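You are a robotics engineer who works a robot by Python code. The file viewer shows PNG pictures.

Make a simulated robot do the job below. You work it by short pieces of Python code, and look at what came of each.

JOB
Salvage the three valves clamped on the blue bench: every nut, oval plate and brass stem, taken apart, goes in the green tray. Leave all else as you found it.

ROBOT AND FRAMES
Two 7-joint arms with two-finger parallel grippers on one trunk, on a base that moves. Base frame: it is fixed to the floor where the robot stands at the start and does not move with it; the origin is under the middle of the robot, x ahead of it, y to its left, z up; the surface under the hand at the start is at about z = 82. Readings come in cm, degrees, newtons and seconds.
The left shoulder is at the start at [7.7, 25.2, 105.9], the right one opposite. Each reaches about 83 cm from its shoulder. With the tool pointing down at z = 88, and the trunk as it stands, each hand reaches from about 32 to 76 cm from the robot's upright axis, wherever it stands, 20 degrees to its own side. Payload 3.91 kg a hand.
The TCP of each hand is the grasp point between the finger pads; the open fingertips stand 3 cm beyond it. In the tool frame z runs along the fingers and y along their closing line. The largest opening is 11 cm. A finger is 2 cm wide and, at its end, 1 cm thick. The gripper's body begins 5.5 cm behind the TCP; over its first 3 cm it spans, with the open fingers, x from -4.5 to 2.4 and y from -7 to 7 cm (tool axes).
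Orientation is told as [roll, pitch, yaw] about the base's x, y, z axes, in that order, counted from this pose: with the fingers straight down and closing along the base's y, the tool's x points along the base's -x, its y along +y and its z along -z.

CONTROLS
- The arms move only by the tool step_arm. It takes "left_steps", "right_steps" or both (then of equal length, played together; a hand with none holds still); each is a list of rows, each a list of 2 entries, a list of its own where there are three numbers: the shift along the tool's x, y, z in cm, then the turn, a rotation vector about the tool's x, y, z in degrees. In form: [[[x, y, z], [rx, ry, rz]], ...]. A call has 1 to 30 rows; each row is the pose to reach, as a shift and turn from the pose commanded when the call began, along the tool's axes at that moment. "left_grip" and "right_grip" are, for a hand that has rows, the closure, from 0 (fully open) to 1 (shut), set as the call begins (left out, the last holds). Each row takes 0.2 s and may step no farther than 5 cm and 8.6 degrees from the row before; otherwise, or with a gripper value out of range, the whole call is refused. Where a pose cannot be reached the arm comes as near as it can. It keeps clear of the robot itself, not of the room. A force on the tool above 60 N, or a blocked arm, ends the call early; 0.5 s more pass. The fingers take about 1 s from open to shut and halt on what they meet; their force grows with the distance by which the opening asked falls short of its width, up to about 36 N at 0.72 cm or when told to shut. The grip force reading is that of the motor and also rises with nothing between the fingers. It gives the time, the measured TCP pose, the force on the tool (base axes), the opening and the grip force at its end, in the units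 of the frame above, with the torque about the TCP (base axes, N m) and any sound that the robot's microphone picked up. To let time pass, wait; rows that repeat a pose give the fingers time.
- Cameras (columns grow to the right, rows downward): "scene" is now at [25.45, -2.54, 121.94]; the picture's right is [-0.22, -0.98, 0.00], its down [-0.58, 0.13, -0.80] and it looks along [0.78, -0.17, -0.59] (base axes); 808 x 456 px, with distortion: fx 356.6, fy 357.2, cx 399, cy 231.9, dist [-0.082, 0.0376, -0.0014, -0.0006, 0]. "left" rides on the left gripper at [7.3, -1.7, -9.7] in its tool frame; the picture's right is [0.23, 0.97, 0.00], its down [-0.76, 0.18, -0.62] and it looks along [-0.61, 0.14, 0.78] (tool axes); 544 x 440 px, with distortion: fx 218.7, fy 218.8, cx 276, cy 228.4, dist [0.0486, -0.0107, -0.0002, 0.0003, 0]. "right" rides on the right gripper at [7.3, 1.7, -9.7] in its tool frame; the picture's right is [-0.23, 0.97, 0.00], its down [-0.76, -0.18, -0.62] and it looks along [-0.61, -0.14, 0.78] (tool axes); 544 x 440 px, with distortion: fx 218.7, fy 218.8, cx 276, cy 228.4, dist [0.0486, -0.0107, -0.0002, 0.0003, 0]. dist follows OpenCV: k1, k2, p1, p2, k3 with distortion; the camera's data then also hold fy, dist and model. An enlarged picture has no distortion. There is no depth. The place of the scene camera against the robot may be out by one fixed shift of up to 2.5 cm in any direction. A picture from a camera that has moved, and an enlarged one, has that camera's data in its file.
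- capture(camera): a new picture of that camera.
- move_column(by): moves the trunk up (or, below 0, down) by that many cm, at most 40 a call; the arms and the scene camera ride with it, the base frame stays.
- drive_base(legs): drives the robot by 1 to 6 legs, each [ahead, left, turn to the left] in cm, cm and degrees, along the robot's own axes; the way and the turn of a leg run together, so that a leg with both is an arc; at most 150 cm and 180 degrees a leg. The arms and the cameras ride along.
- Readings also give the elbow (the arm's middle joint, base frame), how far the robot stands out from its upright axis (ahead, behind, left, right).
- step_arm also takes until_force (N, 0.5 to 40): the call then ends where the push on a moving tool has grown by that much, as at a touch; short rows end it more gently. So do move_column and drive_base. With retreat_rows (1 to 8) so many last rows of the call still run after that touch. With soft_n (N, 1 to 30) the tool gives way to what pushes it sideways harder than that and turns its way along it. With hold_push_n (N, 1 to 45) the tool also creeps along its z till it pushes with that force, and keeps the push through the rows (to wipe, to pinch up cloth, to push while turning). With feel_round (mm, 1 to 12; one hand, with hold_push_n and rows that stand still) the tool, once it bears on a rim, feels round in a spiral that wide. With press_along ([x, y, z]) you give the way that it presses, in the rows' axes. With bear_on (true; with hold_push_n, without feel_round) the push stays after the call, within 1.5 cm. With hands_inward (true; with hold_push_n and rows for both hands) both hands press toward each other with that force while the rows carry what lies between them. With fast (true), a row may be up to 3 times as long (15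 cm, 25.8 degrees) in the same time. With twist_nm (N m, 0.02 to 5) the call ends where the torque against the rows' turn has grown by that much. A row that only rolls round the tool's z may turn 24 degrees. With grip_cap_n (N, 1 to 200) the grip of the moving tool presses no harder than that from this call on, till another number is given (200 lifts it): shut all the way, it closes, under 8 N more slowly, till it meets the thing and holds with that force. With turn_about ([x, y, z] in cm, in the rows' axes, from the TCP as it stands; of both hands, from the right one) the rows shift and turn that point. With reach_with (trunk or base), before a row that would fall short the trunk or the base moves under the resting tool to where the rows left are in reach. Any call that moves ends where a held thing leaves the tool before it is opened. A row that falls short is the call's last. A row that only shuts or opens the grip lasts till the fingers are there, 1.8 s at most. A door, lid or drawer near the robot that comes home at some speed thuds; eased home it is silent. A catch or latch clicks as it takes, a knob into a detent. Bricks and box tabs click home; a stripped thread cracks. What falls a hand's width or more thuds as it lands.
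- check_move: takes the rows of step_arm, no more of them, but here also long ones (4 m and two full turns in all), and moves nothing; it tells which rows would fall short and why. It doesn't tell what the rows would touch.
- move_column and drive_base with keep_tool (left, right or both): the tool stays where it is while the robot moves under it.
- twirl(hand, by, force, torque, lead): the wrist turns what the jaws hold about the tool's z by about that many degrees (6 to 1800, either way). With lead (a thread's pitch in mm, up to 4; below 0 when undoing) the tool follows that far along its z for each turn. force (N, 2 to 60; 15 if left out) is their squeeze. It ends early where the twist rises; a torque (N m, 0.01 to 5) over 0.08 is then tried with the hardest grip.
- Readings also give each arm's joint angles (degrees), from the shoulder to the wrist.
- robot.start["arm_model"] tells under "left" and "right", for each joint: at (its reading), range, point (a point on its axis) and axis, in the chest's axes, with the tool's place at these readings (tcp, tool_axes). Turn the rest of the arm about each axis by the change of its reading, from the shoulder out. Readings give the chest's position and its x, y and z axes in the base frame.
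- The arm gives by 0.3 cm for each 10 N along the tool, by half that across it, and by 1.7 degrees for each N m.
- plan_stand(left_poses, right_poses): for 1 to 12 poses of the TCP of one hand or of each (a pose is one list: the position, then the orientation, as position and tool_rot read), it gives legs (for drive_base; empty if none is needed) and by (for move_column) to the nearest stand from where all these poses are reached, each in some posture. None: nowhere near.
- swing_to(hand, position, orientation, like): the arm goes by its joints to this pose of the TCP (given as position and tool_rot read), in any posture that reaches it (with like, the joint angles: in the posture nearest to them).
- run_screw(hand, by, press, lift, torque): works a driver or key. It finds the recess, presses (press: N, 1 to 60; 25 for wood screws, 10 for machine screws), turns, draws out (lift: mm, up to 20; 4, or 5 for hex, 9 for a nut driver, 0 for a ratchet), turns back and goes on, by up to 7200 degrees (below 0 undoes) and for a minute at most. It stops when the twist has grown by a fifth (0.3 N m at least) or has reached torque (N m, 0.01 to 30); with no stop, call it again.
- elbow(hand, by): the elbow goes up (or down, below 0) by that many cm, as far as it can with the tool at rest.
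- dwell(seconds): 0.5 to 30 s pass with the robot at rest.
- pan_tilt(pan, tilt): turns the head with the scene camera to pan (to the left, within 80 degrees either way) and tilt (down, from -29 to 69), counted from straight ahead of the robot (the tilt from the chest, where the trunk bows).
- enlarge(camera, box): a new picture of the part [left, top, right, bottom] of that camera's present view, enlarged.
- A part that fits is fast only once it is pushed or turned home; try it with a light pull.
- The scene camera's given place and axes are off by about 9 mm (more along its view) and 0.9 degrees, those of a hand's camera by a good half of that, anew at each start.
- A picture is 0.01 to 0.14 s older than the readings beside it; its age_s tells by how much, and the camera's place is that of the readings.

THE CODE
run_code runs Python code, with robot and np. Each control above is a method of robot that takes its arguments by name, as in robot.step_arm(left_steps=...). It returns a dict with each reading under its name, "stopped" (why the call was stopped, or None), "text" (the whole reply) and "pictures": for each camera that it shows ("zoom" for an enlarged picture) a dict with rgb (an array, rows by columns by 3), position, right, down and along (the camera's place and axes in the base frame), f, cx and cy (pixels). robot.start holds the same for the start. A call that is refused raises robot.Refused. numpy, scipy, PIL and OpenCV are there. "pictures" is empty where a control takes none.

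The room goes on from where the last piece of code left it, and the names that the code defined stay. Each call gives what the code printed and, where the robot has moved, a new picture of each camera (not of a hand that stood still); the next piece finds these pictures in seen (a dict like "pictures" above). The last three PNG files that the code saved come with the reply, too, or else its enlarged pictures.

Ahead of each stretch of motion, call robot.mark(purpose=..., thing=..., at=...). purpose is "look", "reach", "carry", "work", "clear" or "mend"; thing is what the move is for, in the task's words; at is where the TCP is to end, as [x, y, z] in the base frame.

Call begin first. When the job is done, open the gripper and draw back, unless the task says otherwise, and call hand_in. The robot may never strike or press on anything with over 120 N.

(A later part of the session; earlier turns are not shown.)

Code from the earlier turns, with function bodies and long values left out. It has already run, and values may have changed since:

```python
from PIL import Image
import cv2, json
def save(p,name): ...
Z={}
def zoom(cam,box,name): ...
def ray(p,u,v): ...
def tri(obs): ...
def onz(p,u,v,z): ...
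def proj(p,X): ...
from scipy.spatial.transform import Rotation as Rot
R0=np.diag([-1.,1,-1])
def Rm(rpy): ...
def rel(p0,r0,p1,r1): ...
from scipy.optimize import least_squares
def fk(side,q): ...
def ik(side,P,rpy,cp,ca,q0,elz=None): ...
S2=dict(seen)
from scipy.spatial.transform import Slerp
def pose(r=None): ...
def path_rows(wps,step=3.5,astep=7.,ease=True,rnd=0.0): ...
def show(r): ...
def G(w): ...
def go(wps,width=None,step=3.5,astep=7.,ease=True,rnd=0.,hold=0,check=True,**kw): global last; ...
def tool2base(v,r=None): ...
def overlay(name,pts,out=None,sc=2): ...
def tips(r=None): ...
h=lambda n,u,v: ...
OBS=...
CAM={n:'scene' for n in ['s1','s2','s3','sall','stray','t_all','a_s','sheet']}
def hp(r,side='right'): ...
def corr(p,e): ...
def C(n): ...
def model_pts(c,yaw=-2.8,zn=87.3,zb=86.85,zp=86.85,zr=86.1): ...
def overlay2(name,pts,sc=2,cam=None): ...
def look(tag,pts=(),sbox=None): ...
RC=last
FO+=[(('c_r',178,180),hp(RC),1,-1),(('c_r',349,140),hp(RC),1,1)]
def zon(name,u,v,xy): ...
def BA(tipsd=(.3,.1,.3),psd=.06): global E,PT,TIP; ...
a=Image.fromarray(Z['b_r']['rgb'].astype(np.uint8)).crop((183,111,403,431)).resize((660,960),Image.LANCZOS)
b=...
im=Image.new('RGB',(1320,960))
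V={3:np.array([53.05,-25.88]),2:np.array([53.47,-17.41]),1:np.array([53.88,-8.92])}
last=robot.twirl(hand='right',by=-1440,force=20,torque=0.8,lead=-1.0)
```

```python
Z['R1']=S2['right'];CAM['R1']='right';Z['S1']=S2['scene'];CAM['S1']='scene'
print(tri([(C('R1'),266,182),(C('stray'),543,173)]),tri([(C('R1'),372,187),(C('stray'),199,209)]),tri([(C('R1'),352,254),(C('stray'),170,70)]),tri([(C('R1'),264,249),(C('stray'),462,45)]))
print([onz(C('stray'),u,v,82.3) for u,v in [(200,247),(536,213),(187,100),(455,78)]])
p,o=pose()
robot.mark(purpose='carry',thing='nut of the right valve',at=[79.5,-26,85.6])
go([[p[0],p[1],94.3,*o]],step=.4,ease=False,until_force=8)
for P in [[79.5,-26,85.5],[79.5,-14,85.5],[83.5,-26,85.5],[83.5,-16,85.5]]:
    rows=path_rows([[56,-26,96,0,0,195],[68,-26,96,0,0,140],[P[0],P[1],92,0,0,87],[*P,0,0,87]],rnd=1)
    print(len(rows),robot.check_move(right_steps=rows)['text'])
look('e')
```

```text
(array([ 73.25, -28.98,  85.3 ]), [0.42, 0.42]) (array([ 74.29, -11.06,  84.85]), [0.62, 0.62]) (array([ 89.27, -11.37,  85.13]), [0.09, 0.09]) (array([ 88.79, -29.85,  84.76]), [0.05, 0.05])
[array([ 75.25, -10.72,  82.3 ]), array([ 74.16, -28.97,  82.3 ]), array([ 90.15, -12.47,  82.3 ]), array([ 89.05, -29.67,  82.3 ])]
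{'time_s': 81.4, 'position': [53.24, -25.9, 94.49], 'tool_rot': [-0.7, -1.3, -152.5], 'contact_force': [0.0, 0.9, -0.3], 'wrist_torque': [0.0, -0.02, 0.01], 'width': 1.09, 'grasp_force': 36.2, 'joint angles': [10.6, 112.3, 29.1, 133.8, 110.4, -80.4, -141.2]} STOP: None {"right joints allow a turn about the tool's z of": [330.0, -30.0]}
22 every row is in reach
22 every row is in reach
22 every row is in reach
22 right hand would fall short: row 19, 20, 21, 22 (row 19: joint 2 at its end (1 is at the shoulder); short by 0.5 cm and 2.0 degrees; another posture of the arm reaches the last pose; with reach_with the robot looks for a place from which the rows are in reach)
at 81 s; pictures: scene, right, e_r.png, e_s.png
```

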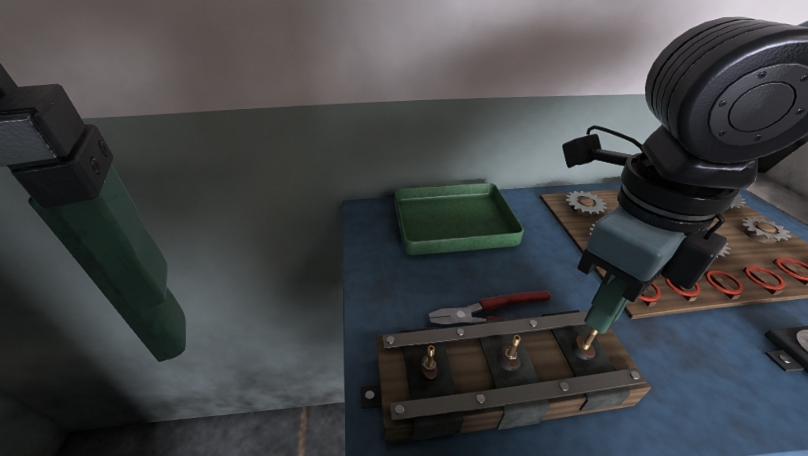

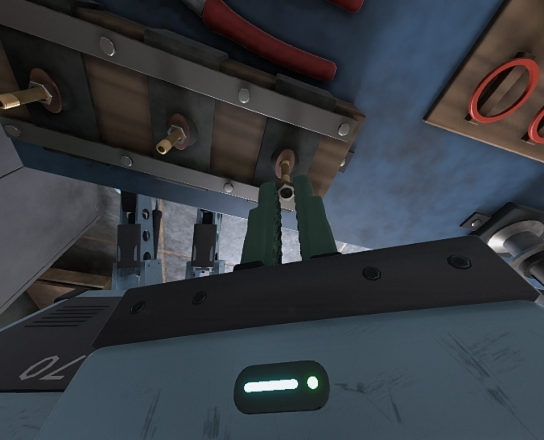

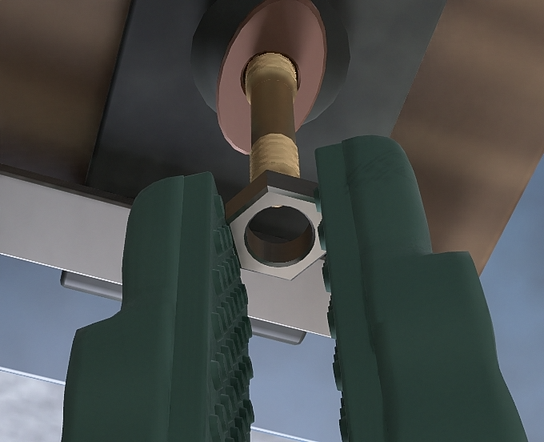

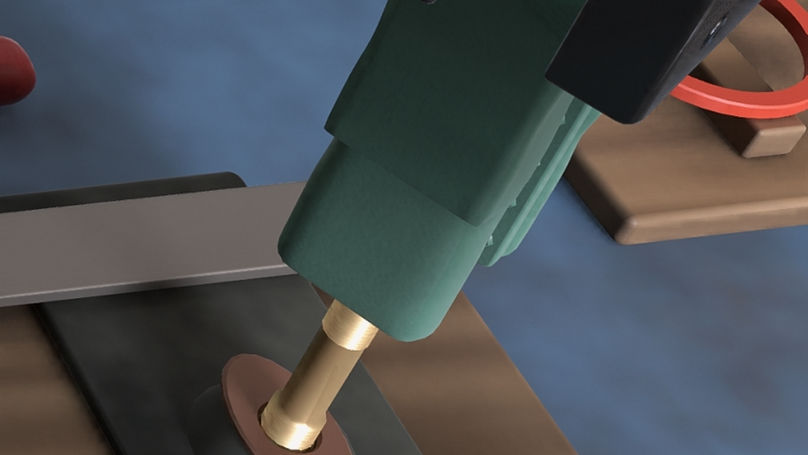

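```python
robot.mark(purpose='carry',thing='nut of the right valve',at=[83.8,-26.5,85.4])
go([[56,-26,95,0,0,195],[70,-26,94,0,0,135],[83.8,-26.5,90,0,0,87],[83.8,-26.5,86.2,0,0,87]],rnd=1.5,astep=7.5)
go([[83.8,-26.5,85.0,0,0,87]],step=.15,ease=False,until_force=3)
look('f')
```

```text
{'time_s': 85.8, 'position': [83.57, -26.22, 86.15], 'tool_rot': [0.1, 0.0, 87.1], 'contact_force': [-0.1, -0.6, -0.6], 'wrist_torque': [0.0, 0.02, 0.02], 'width': 1.09, 'grasp_force': 35.6, 'joint angles': [-41.2, 143.7, 48.9, 53.8, 120.0, -74.3, -64.0]} STOP: None {"right joints allow a turn about the tool's z of": [240.0, -110.0]}
{'time_s': 87.3, 'position': [83.87, -26.59, 85.65], 'tool_rot': [0.1, 0.0, 87.1], 'contact_force': [-0.7, -0.4, 1.0], 'wrist_torque': [0.0, -0.02, 0.0], 'width': 1.09, 'grasp_force': 35.7, 'joint angles': [-41.8, 143.7, 49.0, 53.3, 120.0, -74.0, -64.5]} STOP: stopped in row 5 (right hand): the force on the tool changed by as much as was asked; the commanded pose now lies on the row's line, as far along as the tool got {"right joints allow a turn about the tool's z of": [240.0, -110.0], 'stopped in row 5 (right hand)': "the force on the tool changed by as much as was asked; the commanded pose now lies on the row's line, as far along as the tool got"}
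at 87 s; pictures: scene, right, f_r.png, f_s.png
```

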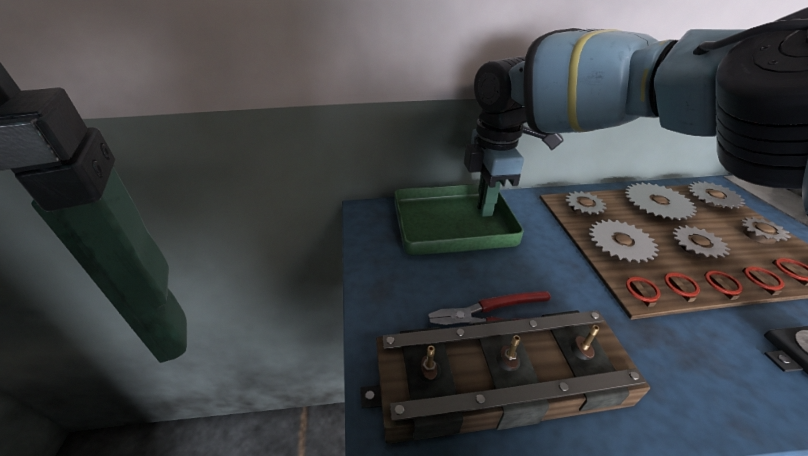

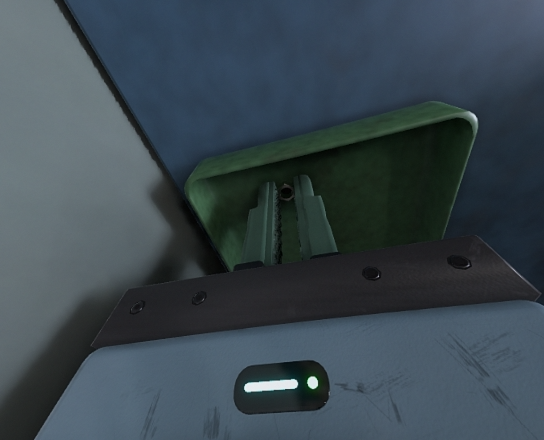

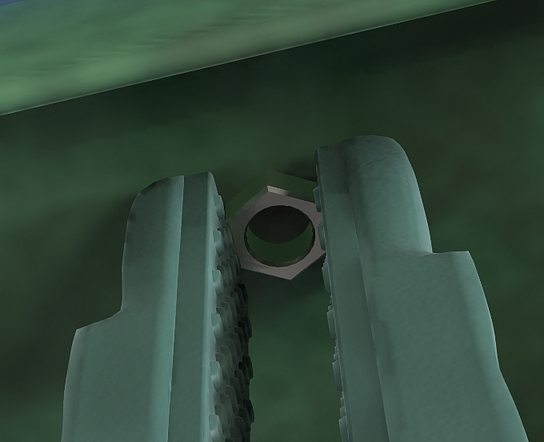

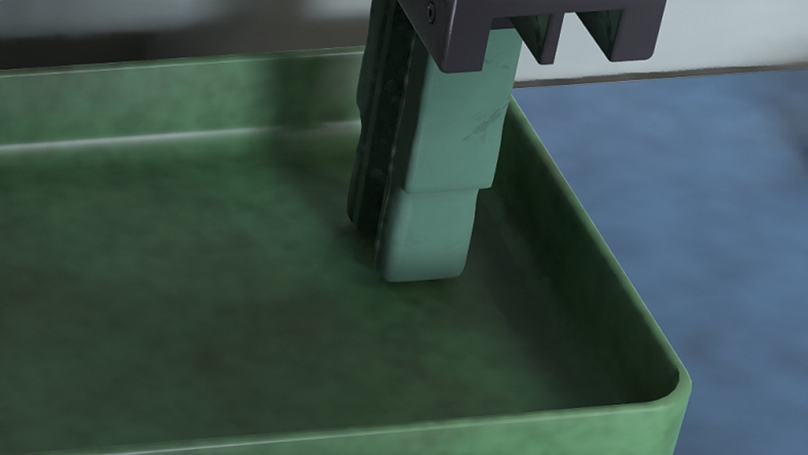

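```python
def go(wps,width=None,step=3.5,astep=7.,ease=True,rnd=0.,hold=0,pre=0,check=True,**kw):
    global last
    rows=[[[0,0,0],[0,0,0]]]*pre+path_rows(wps,step,astep,ease,rnd);rows+= [rows[-1]]*hold
    if check:
        t=robot.check_move(right_steps=rows)['text']
        if 'every row is in reach' not in t: raise Exception(t)
    if width is not None: kw['right_grip']=G(width)
    last=robot.step_arm(right_steps=rows,**kw);show(last);return last
def grip(width,**kw):
    global last
    last=robot.step_arm(right_steps=[[[0,0,0],[0,0,0]]],right_grip=G(width),**kw);show(last);return last
p,o=pose()
robot.mark(purpose='clear',thing='nut of the right valve',at=list(map(float,p)))
grip(3.4)
robot.mark(purpose='reach',thing='oval plate of the right valve',at=[*map(float,V[3]),89.65])
go([[p[0]-.5,p[1],91,0,0,87],[70,-26,95,0,0,87],[*V[3],95.5,0,0,87],[*V[3],91.3,0,0,87]],rnd=.8)
look('g')
```

```text
{'time_s': 87.8, 'position': [83.87, -26.6, 85.64], 'tool_rot': [0.1, 0.0, 87.1], 'contact_force': [0.2, 0.1, 0.8], 'wrist_torque': [0.04, 0.02, -0.01], 'width': 3.4, 'grasp_force': 0.0, 'joint angles': [-41.8, 143.7, 49.0, 53.3, 120.0, -74.0, -64.5]} STOP: None {'left_mean force': [-0.04, -0.03, 0.08], 'right_mean force': [-0.05, -0.04, 0.02], "right joints allow a turn about the tool's z of": [240.0, -110.0]}
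{'time_s': 91.0, 'position': [52.91, -25.69, 91.37], 'tool_rot': [0.1, 0.0, 87.1], 'contact_force': [-0.9, -0.6, 0.2], 'wrist_torque': [-0.01, -0.02, -0.02], 'width': 3.4, 'grasp_force': 0.0, 'joint angles': [0.3, 107.8, 35.7, 136.8, 102.0, -80.8, -16.7]} STOP: None {"right joints allow a turn about the tool's z of": [190.0, -150.0]}
at 91 s; pictures: scene, right, g_r.png, g_s.png
```

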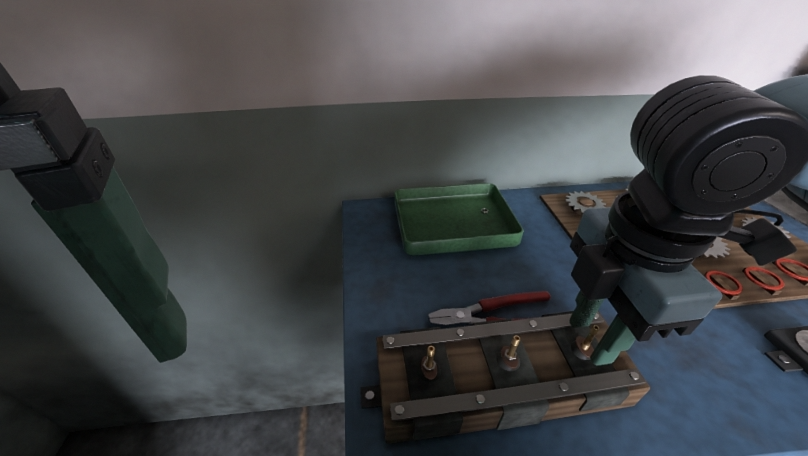

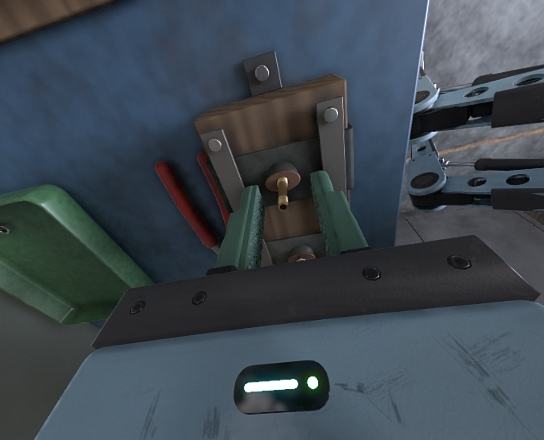

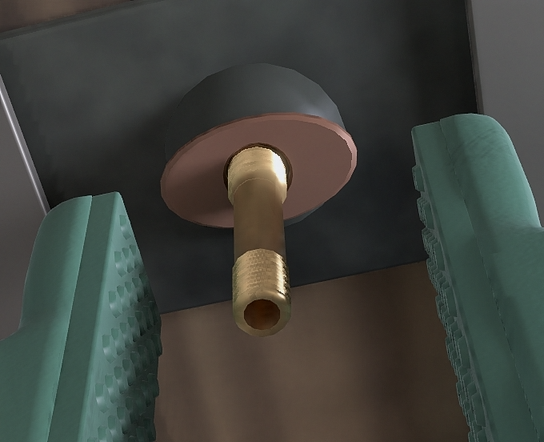

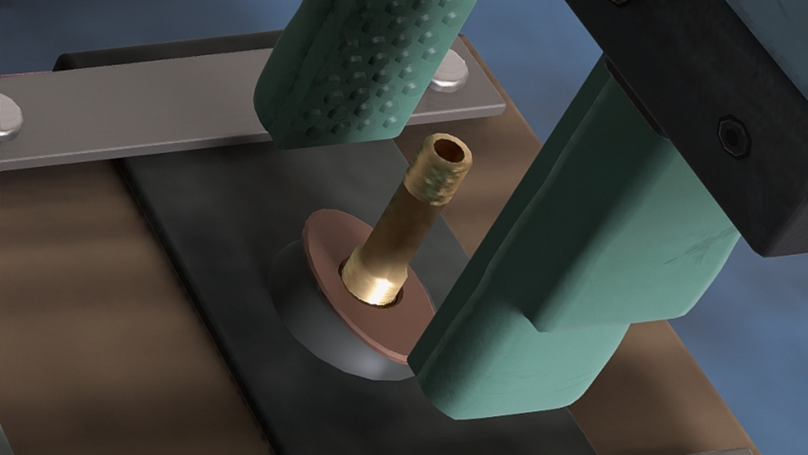

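```python
print(onz(C('g_r'),262,314,90.08))
go([[*V[3],89.65,0,0,87]],step=.4,ease=False,until_force=4)
grip(0,grip_cap_n=12)
look('h')
```

```text
[ 53.21 -25.89  90.08]
{'time_s': 92.3, 'position': [53.13, -26.05, 89.6], 'tool_rot': [0.1, 0.0, 87.1], 'contact_force': [-0.7, 0.2, -0.6], 'wrist_torque': [-0.03, 0.0, -0.01], 'width': 3.4, 'grasp_force': 0.1, 'joint angles': [-3.0, 106.9, 35.7, 136.7, 98.8, -79.5, -16.7]} STOP: None {"right joints allow a turn about the tool's z of": [190.0, -150.0]}
{'time_s': 93.3, 'position': [53.12, -26.06, 89.6], 'tool_rot': [0.1, 0.0, 87.1], 'contact_force': [0.8, -0.3, -0.4], 'wrist_torque': [0.02, -0.03, -0.03], 'width': 2.59, 'grasp_force': 10.2, 'joint angles': [-3.0, 106.9, 35.6, 136.7, 98.8, -79.5, -16.7]} STOP: None {'left_mean force': [0.2, -0.04, 0.18], 'right_mean force': [0.04, 0.06, 0.08], "right joints allow a turn about the tool's z of": [190.0, -150.0]}
at 93 s; pictures: scene, right, h_r.png, h_s.png
```

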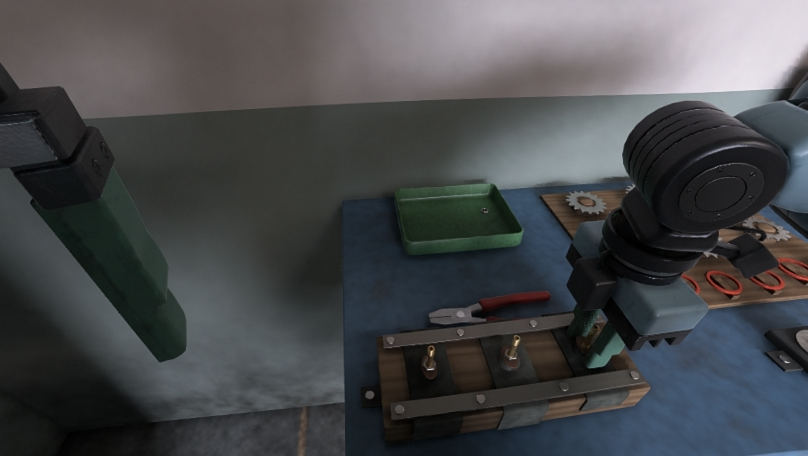

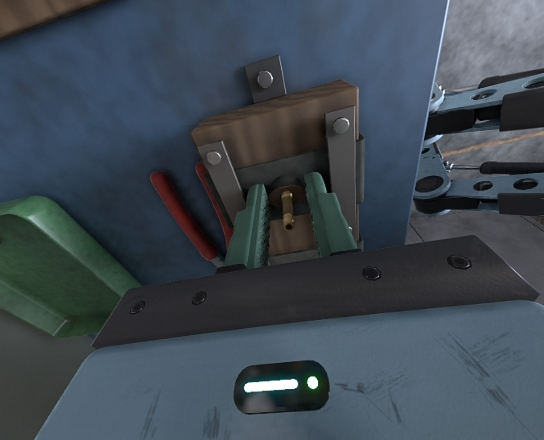

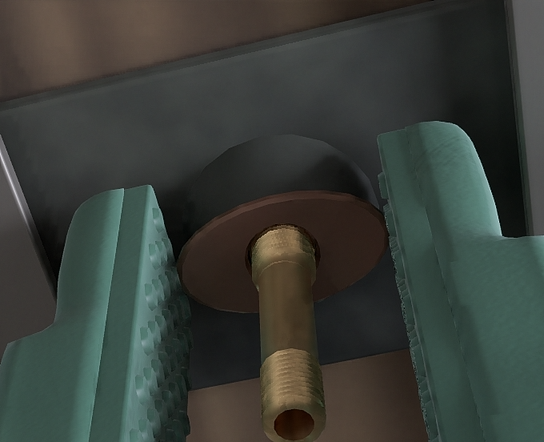

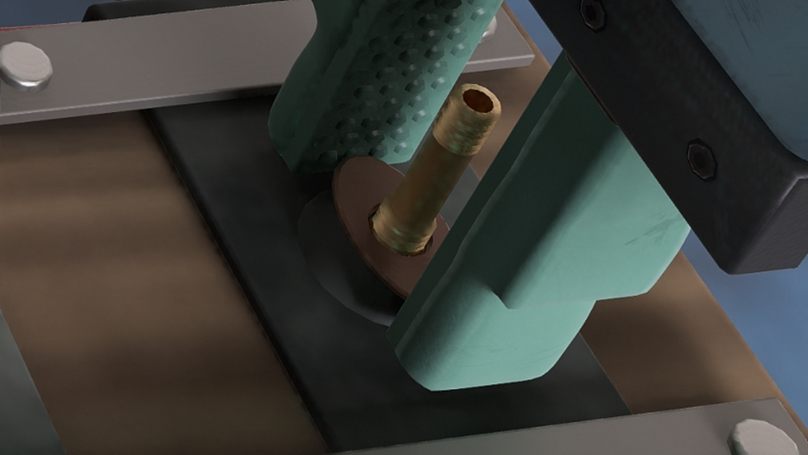

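```python
p,o=pose()
robot.mark(purpose='carry',thing='oval plate of the right valve',at=[78.5,-26.3,85.7])
go([[p[0],p[1],94.2,*o]],step=.4,ease=False,until_force=8)
look('i')
```

```text
{'time_s': 96.1, 'position': [53.09, -25.97, 94.14], 'tool_rot': [0.0, 0.0, 87.2], 'contact_force': [0.1, -0.6, 0.9], 'wrist_torque': [-0.01, -0.03, 0.0], 'width': 2.59, 'grasp_force': 9.6, 'joint angles': [3.0, 107.5, 38.7, 135.1, 106.4, -85.1, -18.3]} STOP: None {"right joints allow a turn about the tool's z of": [210.0, -150.0]}
at 96 s; pictures: scene, right, i_r.png, i_s.png
```

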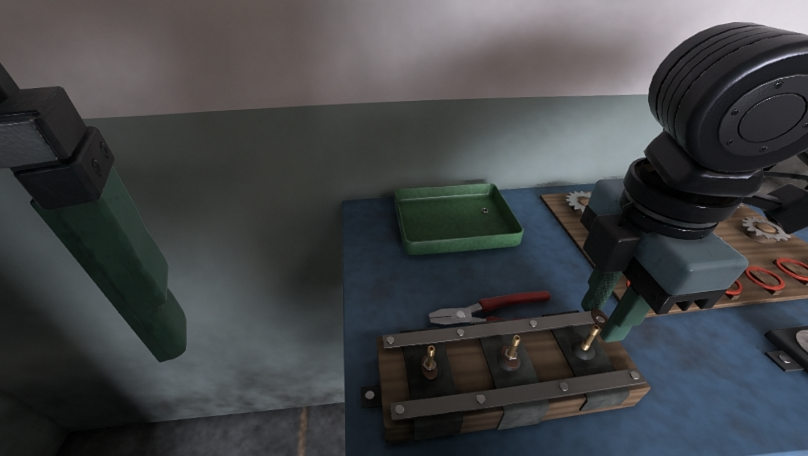

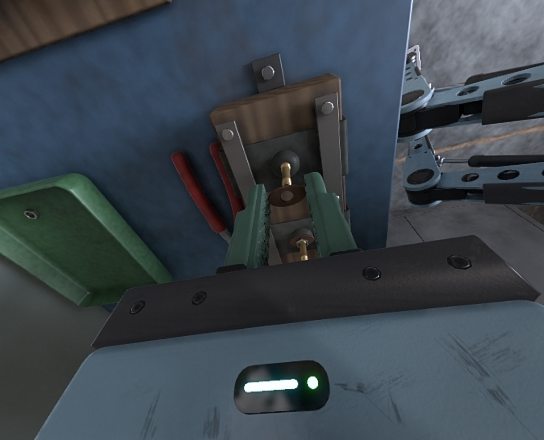

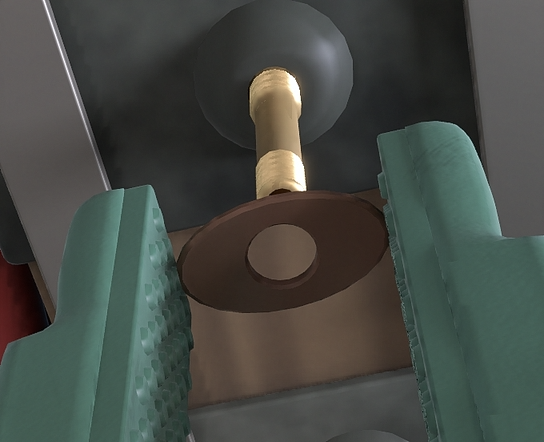

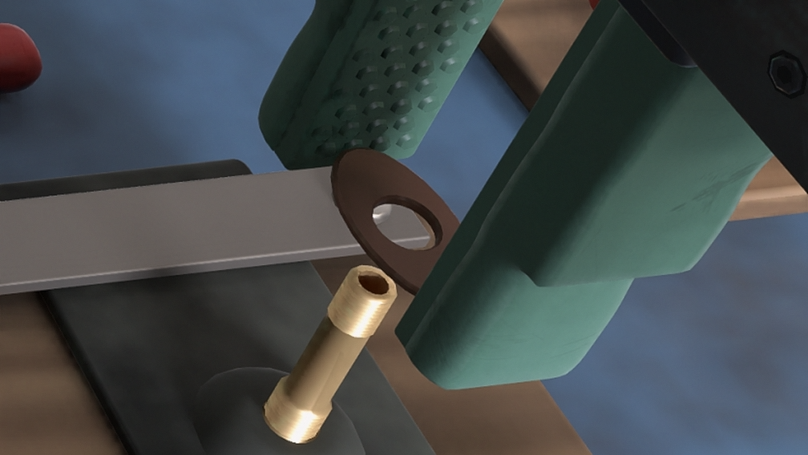

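```python
CMD=[np.array([p[0],p[1],94.2]),o.copy()]
def path_rows(wps,step=3.5,astep=7.,ease=True,rnd=0.0):
    p0,r0=CMD
    Ps=[p0]+[np.array(w[:3],float) for w in wps];Rs=Rot.from_matrix([Rm(r0)]+[Rm(w[3:]) for w in wps])
    L=[0]
    for i in range(1,len(Ps)):
        L.append(L[-1]+max(np.linalg.norm(Ps[i]-Ps[i-1])/step,np.degrees((Rs[i-1].inv()*Rs[i]).magnitude())/astep,1e-3))
    L=np.array(L);T=L[-1]
    if ease:
        n=int(np.ceil(T))+2;w=np.ones(n);w[0]=.45;w[-1]=.3
        if n>3:w[-2]=.75
    else:
        n=max(1,int(np.ceil(T)));w=np.ones(n)
    s=np.minimum(np.cumsum(w)/w.sum()*T,T)
    sl=Slerp(L,Rs);A=Rm(r0);rows=[];Ps=np.array(Ps)
    for si in s:
        hh=min(rnd,si,T-si)
        P=np.mean([[np.interp(si+d,L,Ps[:,k]) for k in range(3)] for d in np.linspace(-hh,hh,7)],0)
        rows.append([list(map(float,A.T@(P-p0))),list(map(float,Rot.from_matrix(A.T@sl(si).as_matrix()).as_rotvec(degrees=True)))])
    return rows
def sync(): CMD[:]=list(pose())
def go(wps,width=None,step=3.5,astep=7.,ease=True,rnd=0.,hold=0,pre=0,ok_stop=False,**kw):
    global last
    rows=[[[0,0,0],[0,0,0]]]*pre+path_rows(wps,step,astep,ease,rnd);rows+= [rows[-1]]*hold
    t=robot.check_move(right_steps=rows)['text']
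    if 'every row is in reach' not in t: raise Exception(t)
    if width is not None: kw['right_grip']=G(width)
    last=robot.step_arm(right_steps=rows,**kw);show(last)
    if last['stopped']:
        sync()
        if not ok_stop: raise Exception('stopped: '+last['stopped'])
    else: CMD[:]=[np.array(wps[-1][:3],float),np.array(wps[-1][3:],float)]
    return last
go([[68,-26,94.2,0,0,87],[79,-26,91,0,0,87],[79,-26,85.8,0,0,87]],rnd=1,step=3)
robot.mark(purpose='clear',thing='oval plate of the right valve',at=[79,-26,85.8])
grip(3.3);sync()
robot.mark(purpose='reach',thing='brass stem of the right valve',at=[53.12,-25.9,90.3])
V[3]=np.array([53.12,-25.9])
go([[78.5,-26,91,0,0,87],[68,-26,95,0,0,87],[*V[3],95.5,0,0,87],[*V[3],90.3,0,0,87]],rnd=.8)
grip(0,grip_cap_n=200)
look('j')
```

```text
{'time_s': 99.1, 'position': [79.06, -25.9, 85.91], 'tool_rot': [-0.3, 0.3, 87.2], 'contact_force': [-0.4, 0.1, -0.3], 'wrist_torque': [0.0, 0.01, -0.02], 'width': 2.59, 'grasp_force': 9.7, 'joint angles': [-34.1, 136.9, 45.3, 73.1, 115.6, -69.6, -53.8]} STOP: None {"right joints allow a turn about the tool's z of": [230.0, -120.0]}
{'time_s': 99.7, 'position': [79.05, -25.91, 85.92], 'tool_rot': [-0.3, 0.2, 86.7], 'contact_force': [0.6, -0.8, 0.5], 'wrist_torque': [-0.01, 0.0, 0.01], 'width': 3.29, 'grasp_force': 0.2, 'joint angles': [-34.0, 136.9, 45.2, 73.1, 115.6, -69.6, -53.3]} STOP: None {'left_mean force': [-0.11, 0.09, 0.32], 'right_mean force': [-0.16, -0.16, 0.08], "right joints allow a turn about the tool's z of": [230.0, -120.0]}
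{'time_s': 102.6, 'position': [53.07, -25.94, 90.39], 'tool_rot': [0.0, -0.4, 87.2], 'contact_force': [-0.5, -0.7, -0.9], 'wrist_torque': [0.01, 0.04, -0.02], 'width': 3.29, 'grasp_force': 0.1, 'joint angles': [-1.5, 106.4, 35.7, 136.6, 100.0, -80.4, -17.3]} STOP: None {"right joints allow a turn about the tool's z of": [190.0, -150.0]}
{'time_s': 103.4, 'position': [53.08, -25.94, 90.39], 'tool_rot': [0.0, -0.4, 87.2], 'contact_force': [0.2, 0.7, 0.1], 'wrist_torque': [-0.04, 0.04, 0.02], 'width': 0.56, 'grasp_force': 36.1, 'joint angles': [-1.5, 106.4, 35.7, 136.6, 100.0, -80.3, -17.3]} STOP: None {'left_mean force': [0.2, -0.13, -0.11], 'right_mean force': [0.03, -0.06, 0.0], "right joints allow a turn about the tool's z of": [190.0, -150.0]}
at 103 s; pictures: scene, right, j_r.png, j_s.png
```

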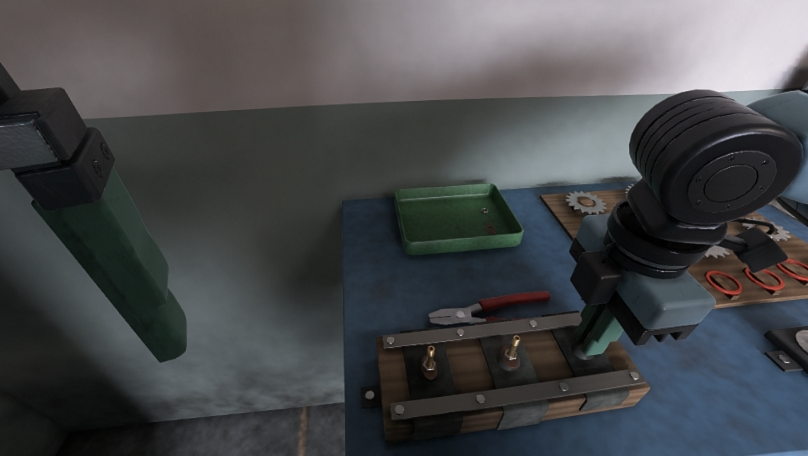

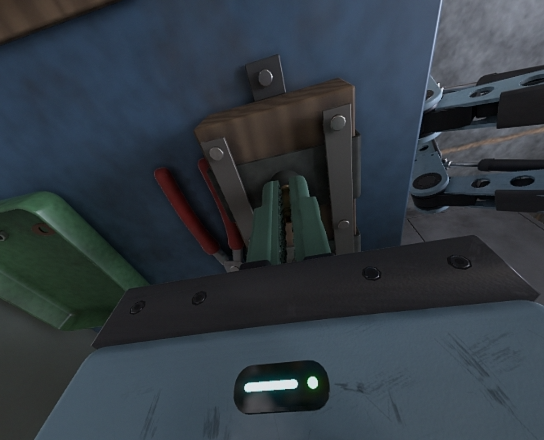

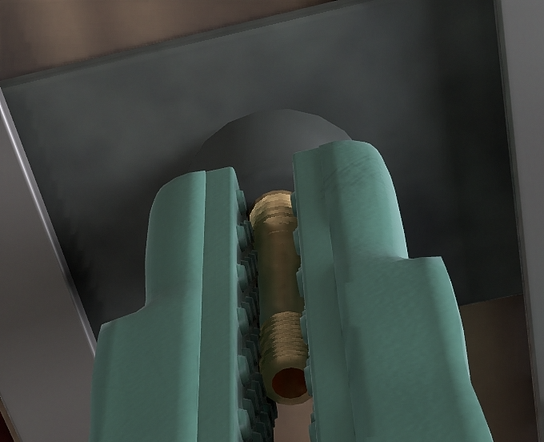

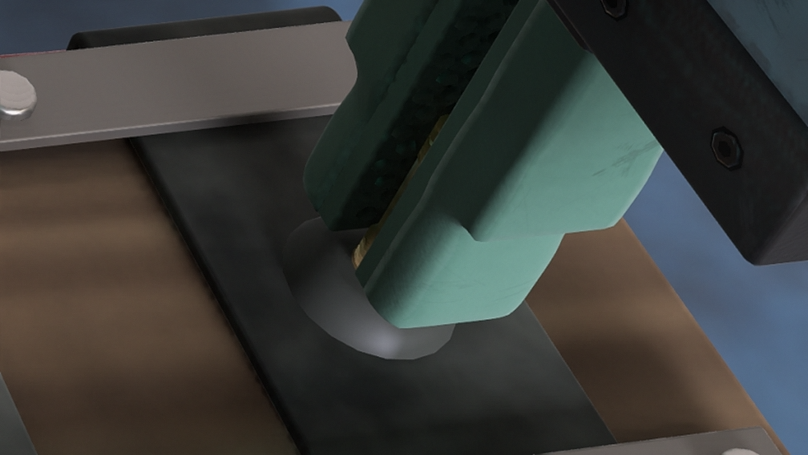

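```python
robot.mark(purpose='work',thing='brass stem of the right valve',at=[53.12,-25.9,92.8])
go([[*V[3],92.8,0,0,87]],step=.15,ease=False,until_force=35,ok_stop=True)
look('k')
```

```text
{'time_s': 107.2, 'position': [53.16, -26.17, 92.85], 'tool_rot': [0.1, -0.4, 87.3], 'contact_force': [-1.9, 1.3, -22.2], 'wrist_torque': [-0.05, 0.05, -0.02], 'width': 0.47, 'grasp_force': 35.8, 'joint angles': [2.1, 106.5, 37.3, 135.8, 104.3, -83.7, -18.2]} STOP: None {"right joints allow a turn about the tool's z of": [210.0, -150.0]}
at 107 s; pictures: scene, right, k_r.png, k_s.png
```

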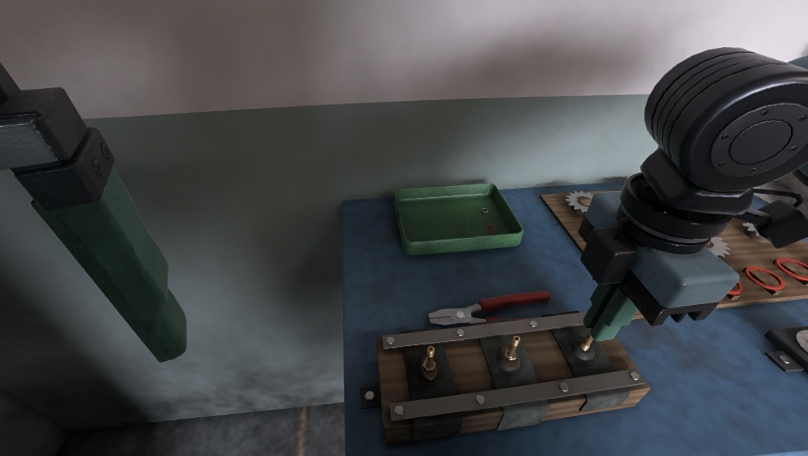

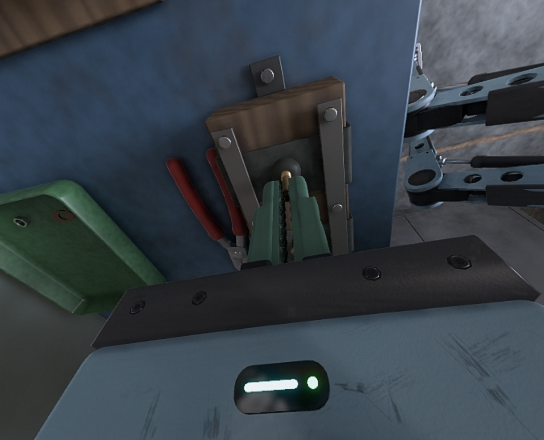

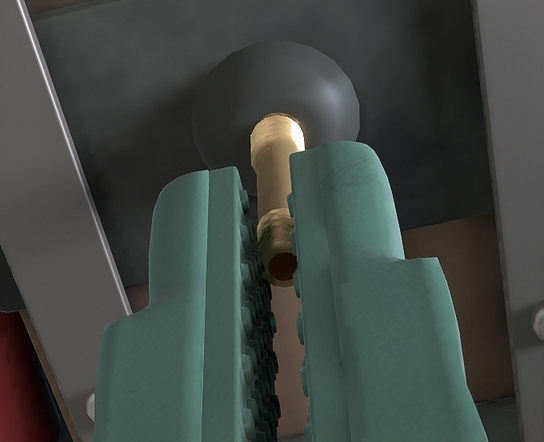

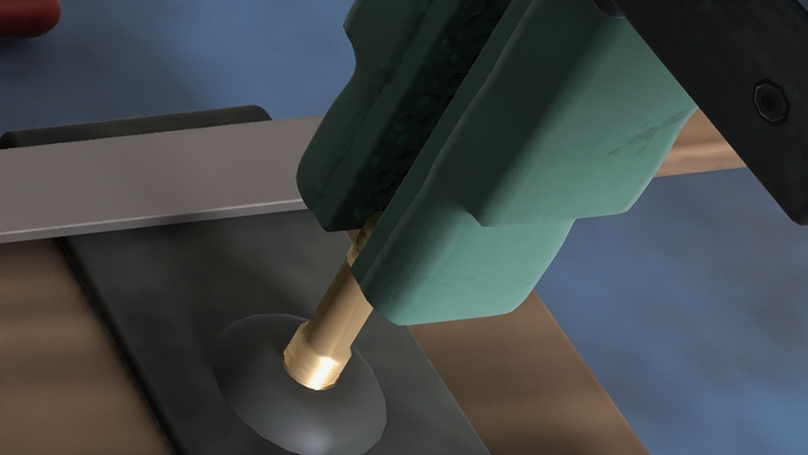

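```python
def warp(name,center,half=2.2,n=600):
    p=C(name);c=np.array(center,float);a=c-p['position'];a/=np.linalg.norm(a);rt=np.cross(a,[0,0,1]);rt/=np.linalg.norm(rt);dn=np.cross(a,rt)
    src=np.float32([proj(p,c+half*(i*rt+j*dn)) for i,j in [(-1,-1),(1,-1),(1,1),(-1,1)]]);dst=np.float32([[0,0],[n,0],[n,n],[0,n]])
    return cv2.warpPerspective(Z[name]['rgb'].astype(np.uint8),cv2.getPerspectiveTransform(src,dst),(n,n),flags=cv2.INTER_CUBIC)
Image.fromarray(np.hstack([warp('i_s',[*V[3],87.5]),warp('k_s',[*V[3],87.5])])).save('cmp.png')
zoom('scene',[420,280,560,335],'pl_s');CAM['pl_s']='scene'
zoom('left',[30,105,125,170],'pl_l');CAM['pl_l']='left'
```

```text
at 107 s; pictures: cmp.png, pl_s.png, pl_l.png
```

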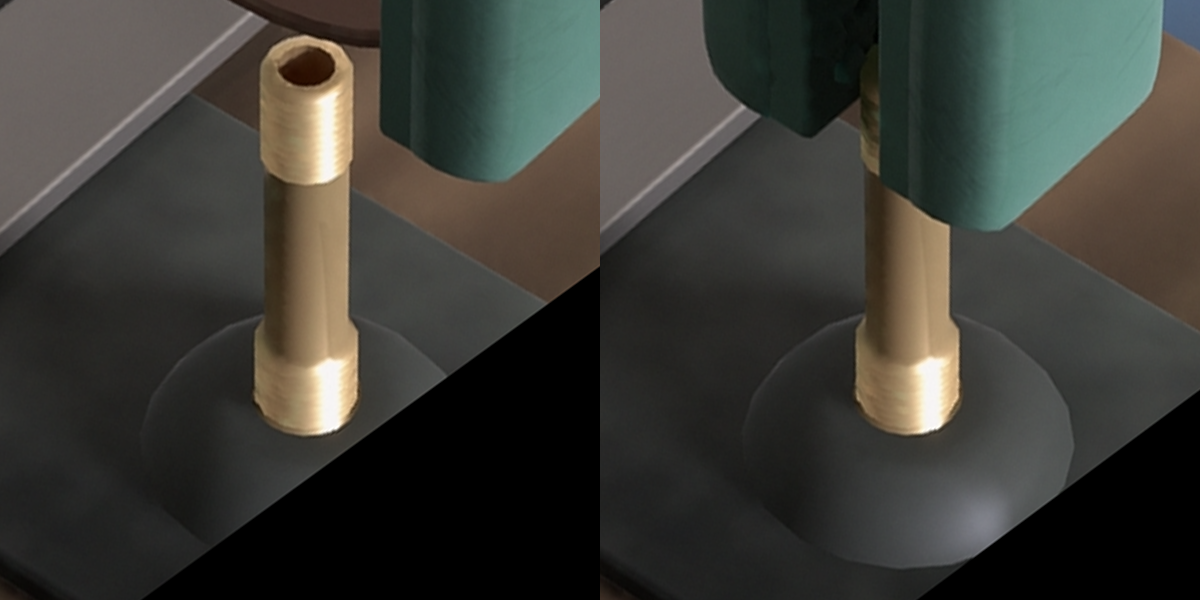

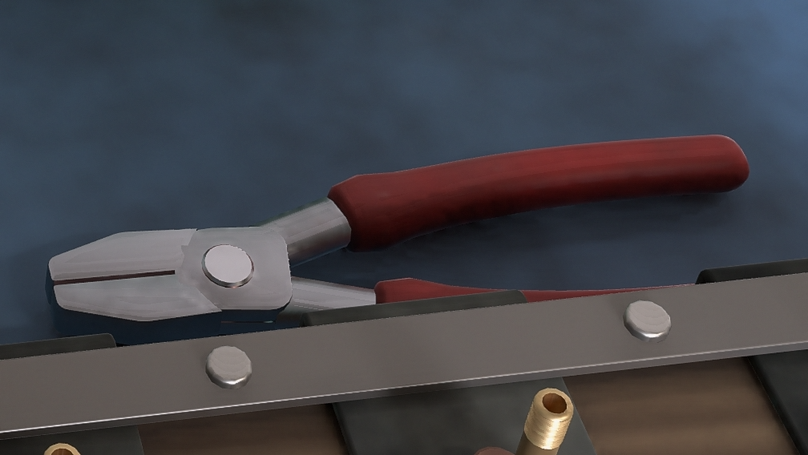

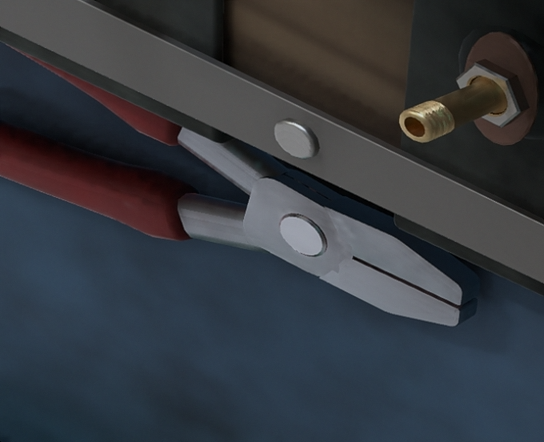

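```python
robot.mark(purpose='mend',thing='brass stem of the right valve',at=[53.1,-25.92,90.0])
V[3]=np.array([53.12,-25.9])
go([[*V[3],92.3,0,0,87]],width=1.5,ease=False,hold=1)
go([[*V[3],90.0,0,0,87]],step=.8)
grip(0)
robot.mark(purpose='work',thing='brass stem of the right valve',at=[53.1,-25.92,90.4])
go([[*V[3],90.3,0,0,117]],step=.2,astep=5,ease=False,twist_nm=0.6,ok_stop=True,hold=2)
look('l')
Image.fromarray(np.hstack([warp('i_s',[*V[3],87.5]),warp('l_s',[*V[3],87.5])])).save('cmp.png')
```

```text
{'time_s': 108.0, 'position': [53.06, -26.08, 92.3], 'tool_rot': [0.1, -0.4, 87.3], 'contact_force': [0.4, -0.5, 0.4], 'wrist_torque': [0.03, 0.01, 0.0], 'width': 1.46, 'grasp_force': 0.1, 'joint angles': [1.4, 106.5, 36.8, 135.8, 103.4, -82.9, -18.3]} STOP: None {"right joints allow a turn about the tool's z of": [210.0, -150.0]}
{'time_s': 109.4, 'position': [53.21, -26.05, 89.96], 'tool_rot': [0.1, -0.3, 87.2], 'contact_force': [-0.2, 0.0, 0.2], 'wrist_torque': [-0.01, -0.01, 0.04], 'width': 1.46, 'grasp_force': 0.0, 'joint angles': [-1.3, 106.8, 34.8, 136.6, 99.8, -79.6, -17.3]} STOP: None {"right joints allow a turn about the tool's z of": [190.0, -150.0]}
{'time_s': 109.9, 'position': [53.2, -26.06, 89.95], 'tool_rot': [0.1, -0.3, 87.2], 'contact_force': [0.0, 0.5, -0.5], 'wrist_torque': [-0.01, 0.0, -0.01], 'width': 0.61, 'grasp_force': 36.1, 'joint angles': [-1.4, 106.7, 34.8, 136.6, 99.7, -79.6, -17.3]} STOP: None {'left_mean force': [0.11, -0.29, 0.3], 'right_mean force': [0.09, 0.0, 0.09], "right joints allow a turn about the tool's z of": [190.0, -150.0]}
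{'time_s': 111.6, 'position': [53.19, -26.1, 89.92], 'tool_rot': [-0.1, -0.1, 116.9], 'contact_force': [0.8, -0.7, -6.8], 'wrist_torque': [-0.06, -0.09, -0.13], 'width': 0.52, 'grasp_force': 35.7, 'joint angles': [-1.5, 106.8, 35.1, 136.6, 99.6, -79.8, -46.8]} STOP: None {'left_mean force': [0.03, -0.2, 0.0], 'right_mean force': [1.35, -1.22, -6.35], "right joints allow a turn about the tool's z of": [220.0, -120.0]}
at 112 s; pictures: scene, right, l_r.png, l_s.png, cmp.png
```

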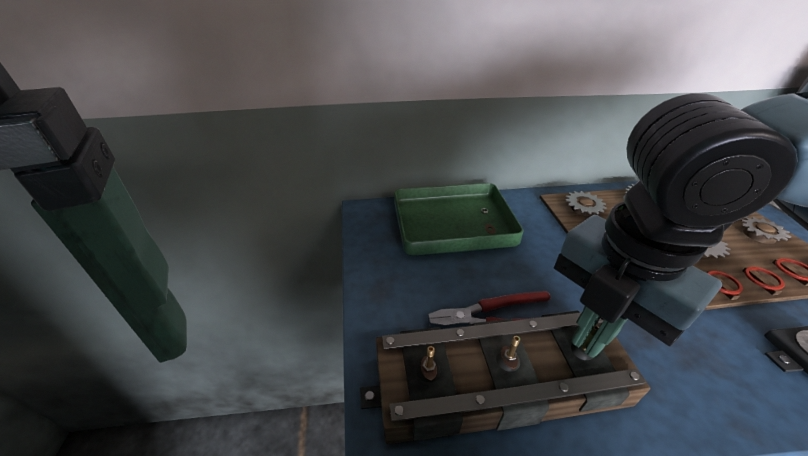

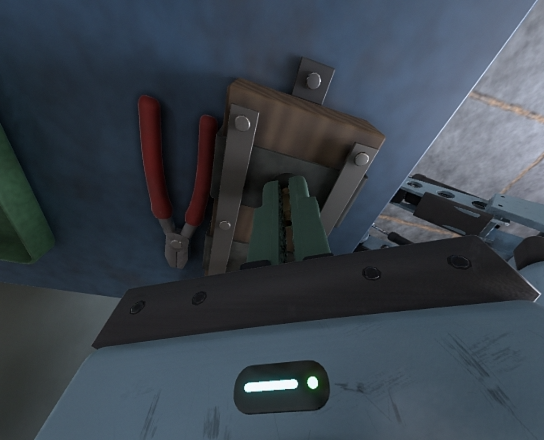

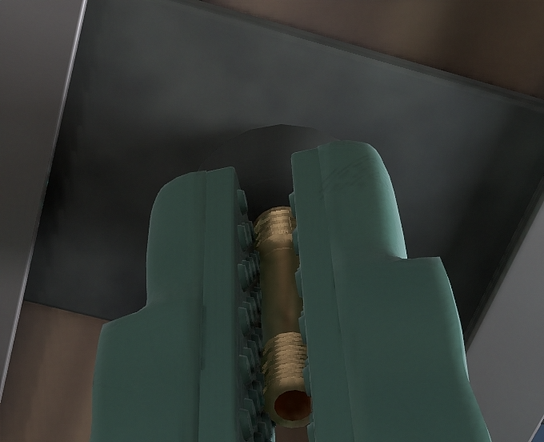

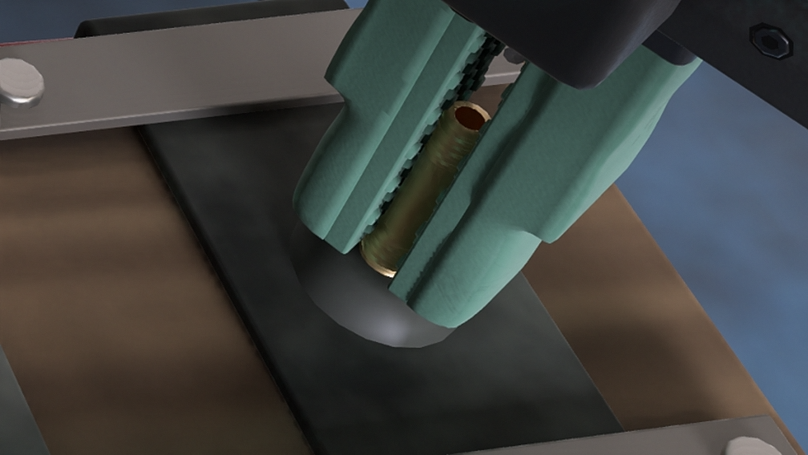

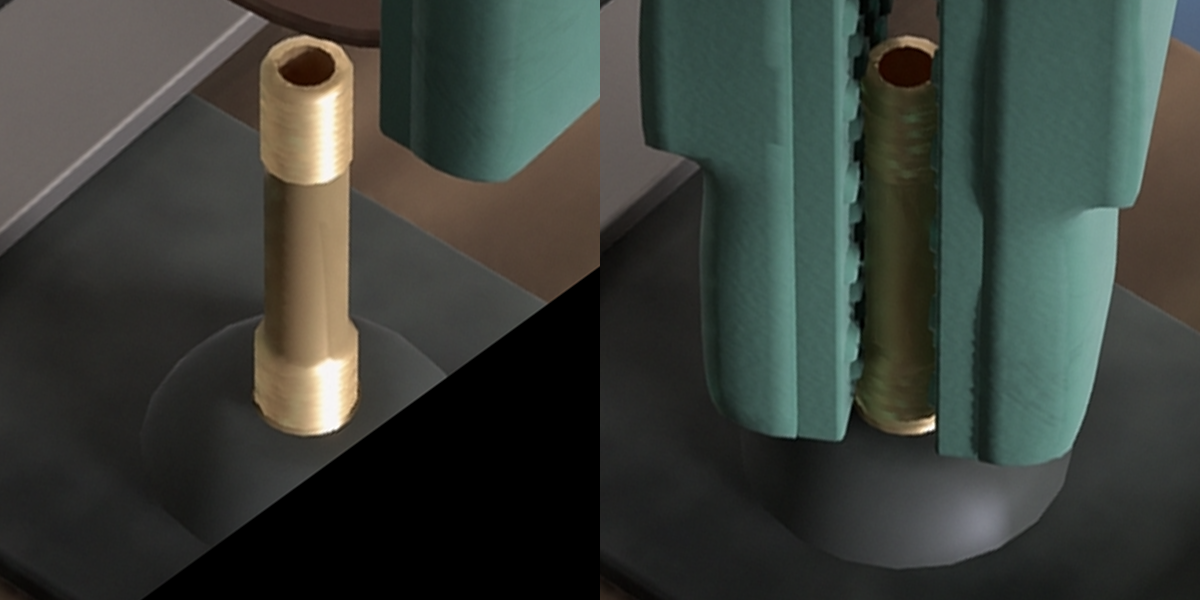

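```python
def rpy_of(R): return Rot.from_matrix(R@R0.T).as_euler('xyz',degrees=True)
def lean(xy,yaw,ax,ay=0,up=0.,zp=86.3,ztcp=90.0):
    R=Rm([0,0,yaw])@Rot.from_rotvec([ax,ay,0],degrees=True).as_matrix()
    P=np.array([xy[0],xy[1],zp+up])-R[:,2]*(ztcp-zp)
    return [*P,*rpy_of(R)]
go([lean(V[3],117,7,up=.45)],step=.3,astep=1.4,ease=False,twist_nm=0.9,ok_stop=True,hold=2)
look('m')
Image.fromarray(np.hstack([warp('l_s',[*V[3],87.5]),warp('m_s',[*V[3],87.5])])).save('cmp.png')
```

```text
{'time_s': 113.9, 'position': [52.94, -26.27, 90.01], 'tool_rot': [-6.0, -0.3, 117.0], 'contact_force': [5.6, 6.0, -8.1], 'wrist_torque': [-0.22, 0.64, -0.08], 'width': 0.56, 'grasp_force': 35.5, 'joint angles': [1.3, 100.5, 34.3, 140.5, 94.0, -80.2, -45.9]} STOP: None {'left_mean force': [-0.28, 0.21, 0.13], 'right_mean force': [5.62, 5.57, -8.13], "right joints allow a turn about the tool's z of": [210.0, -120.0]}
at 114 s; pictures: scene, right, m_r.png, m_s.png, cmp.png
```

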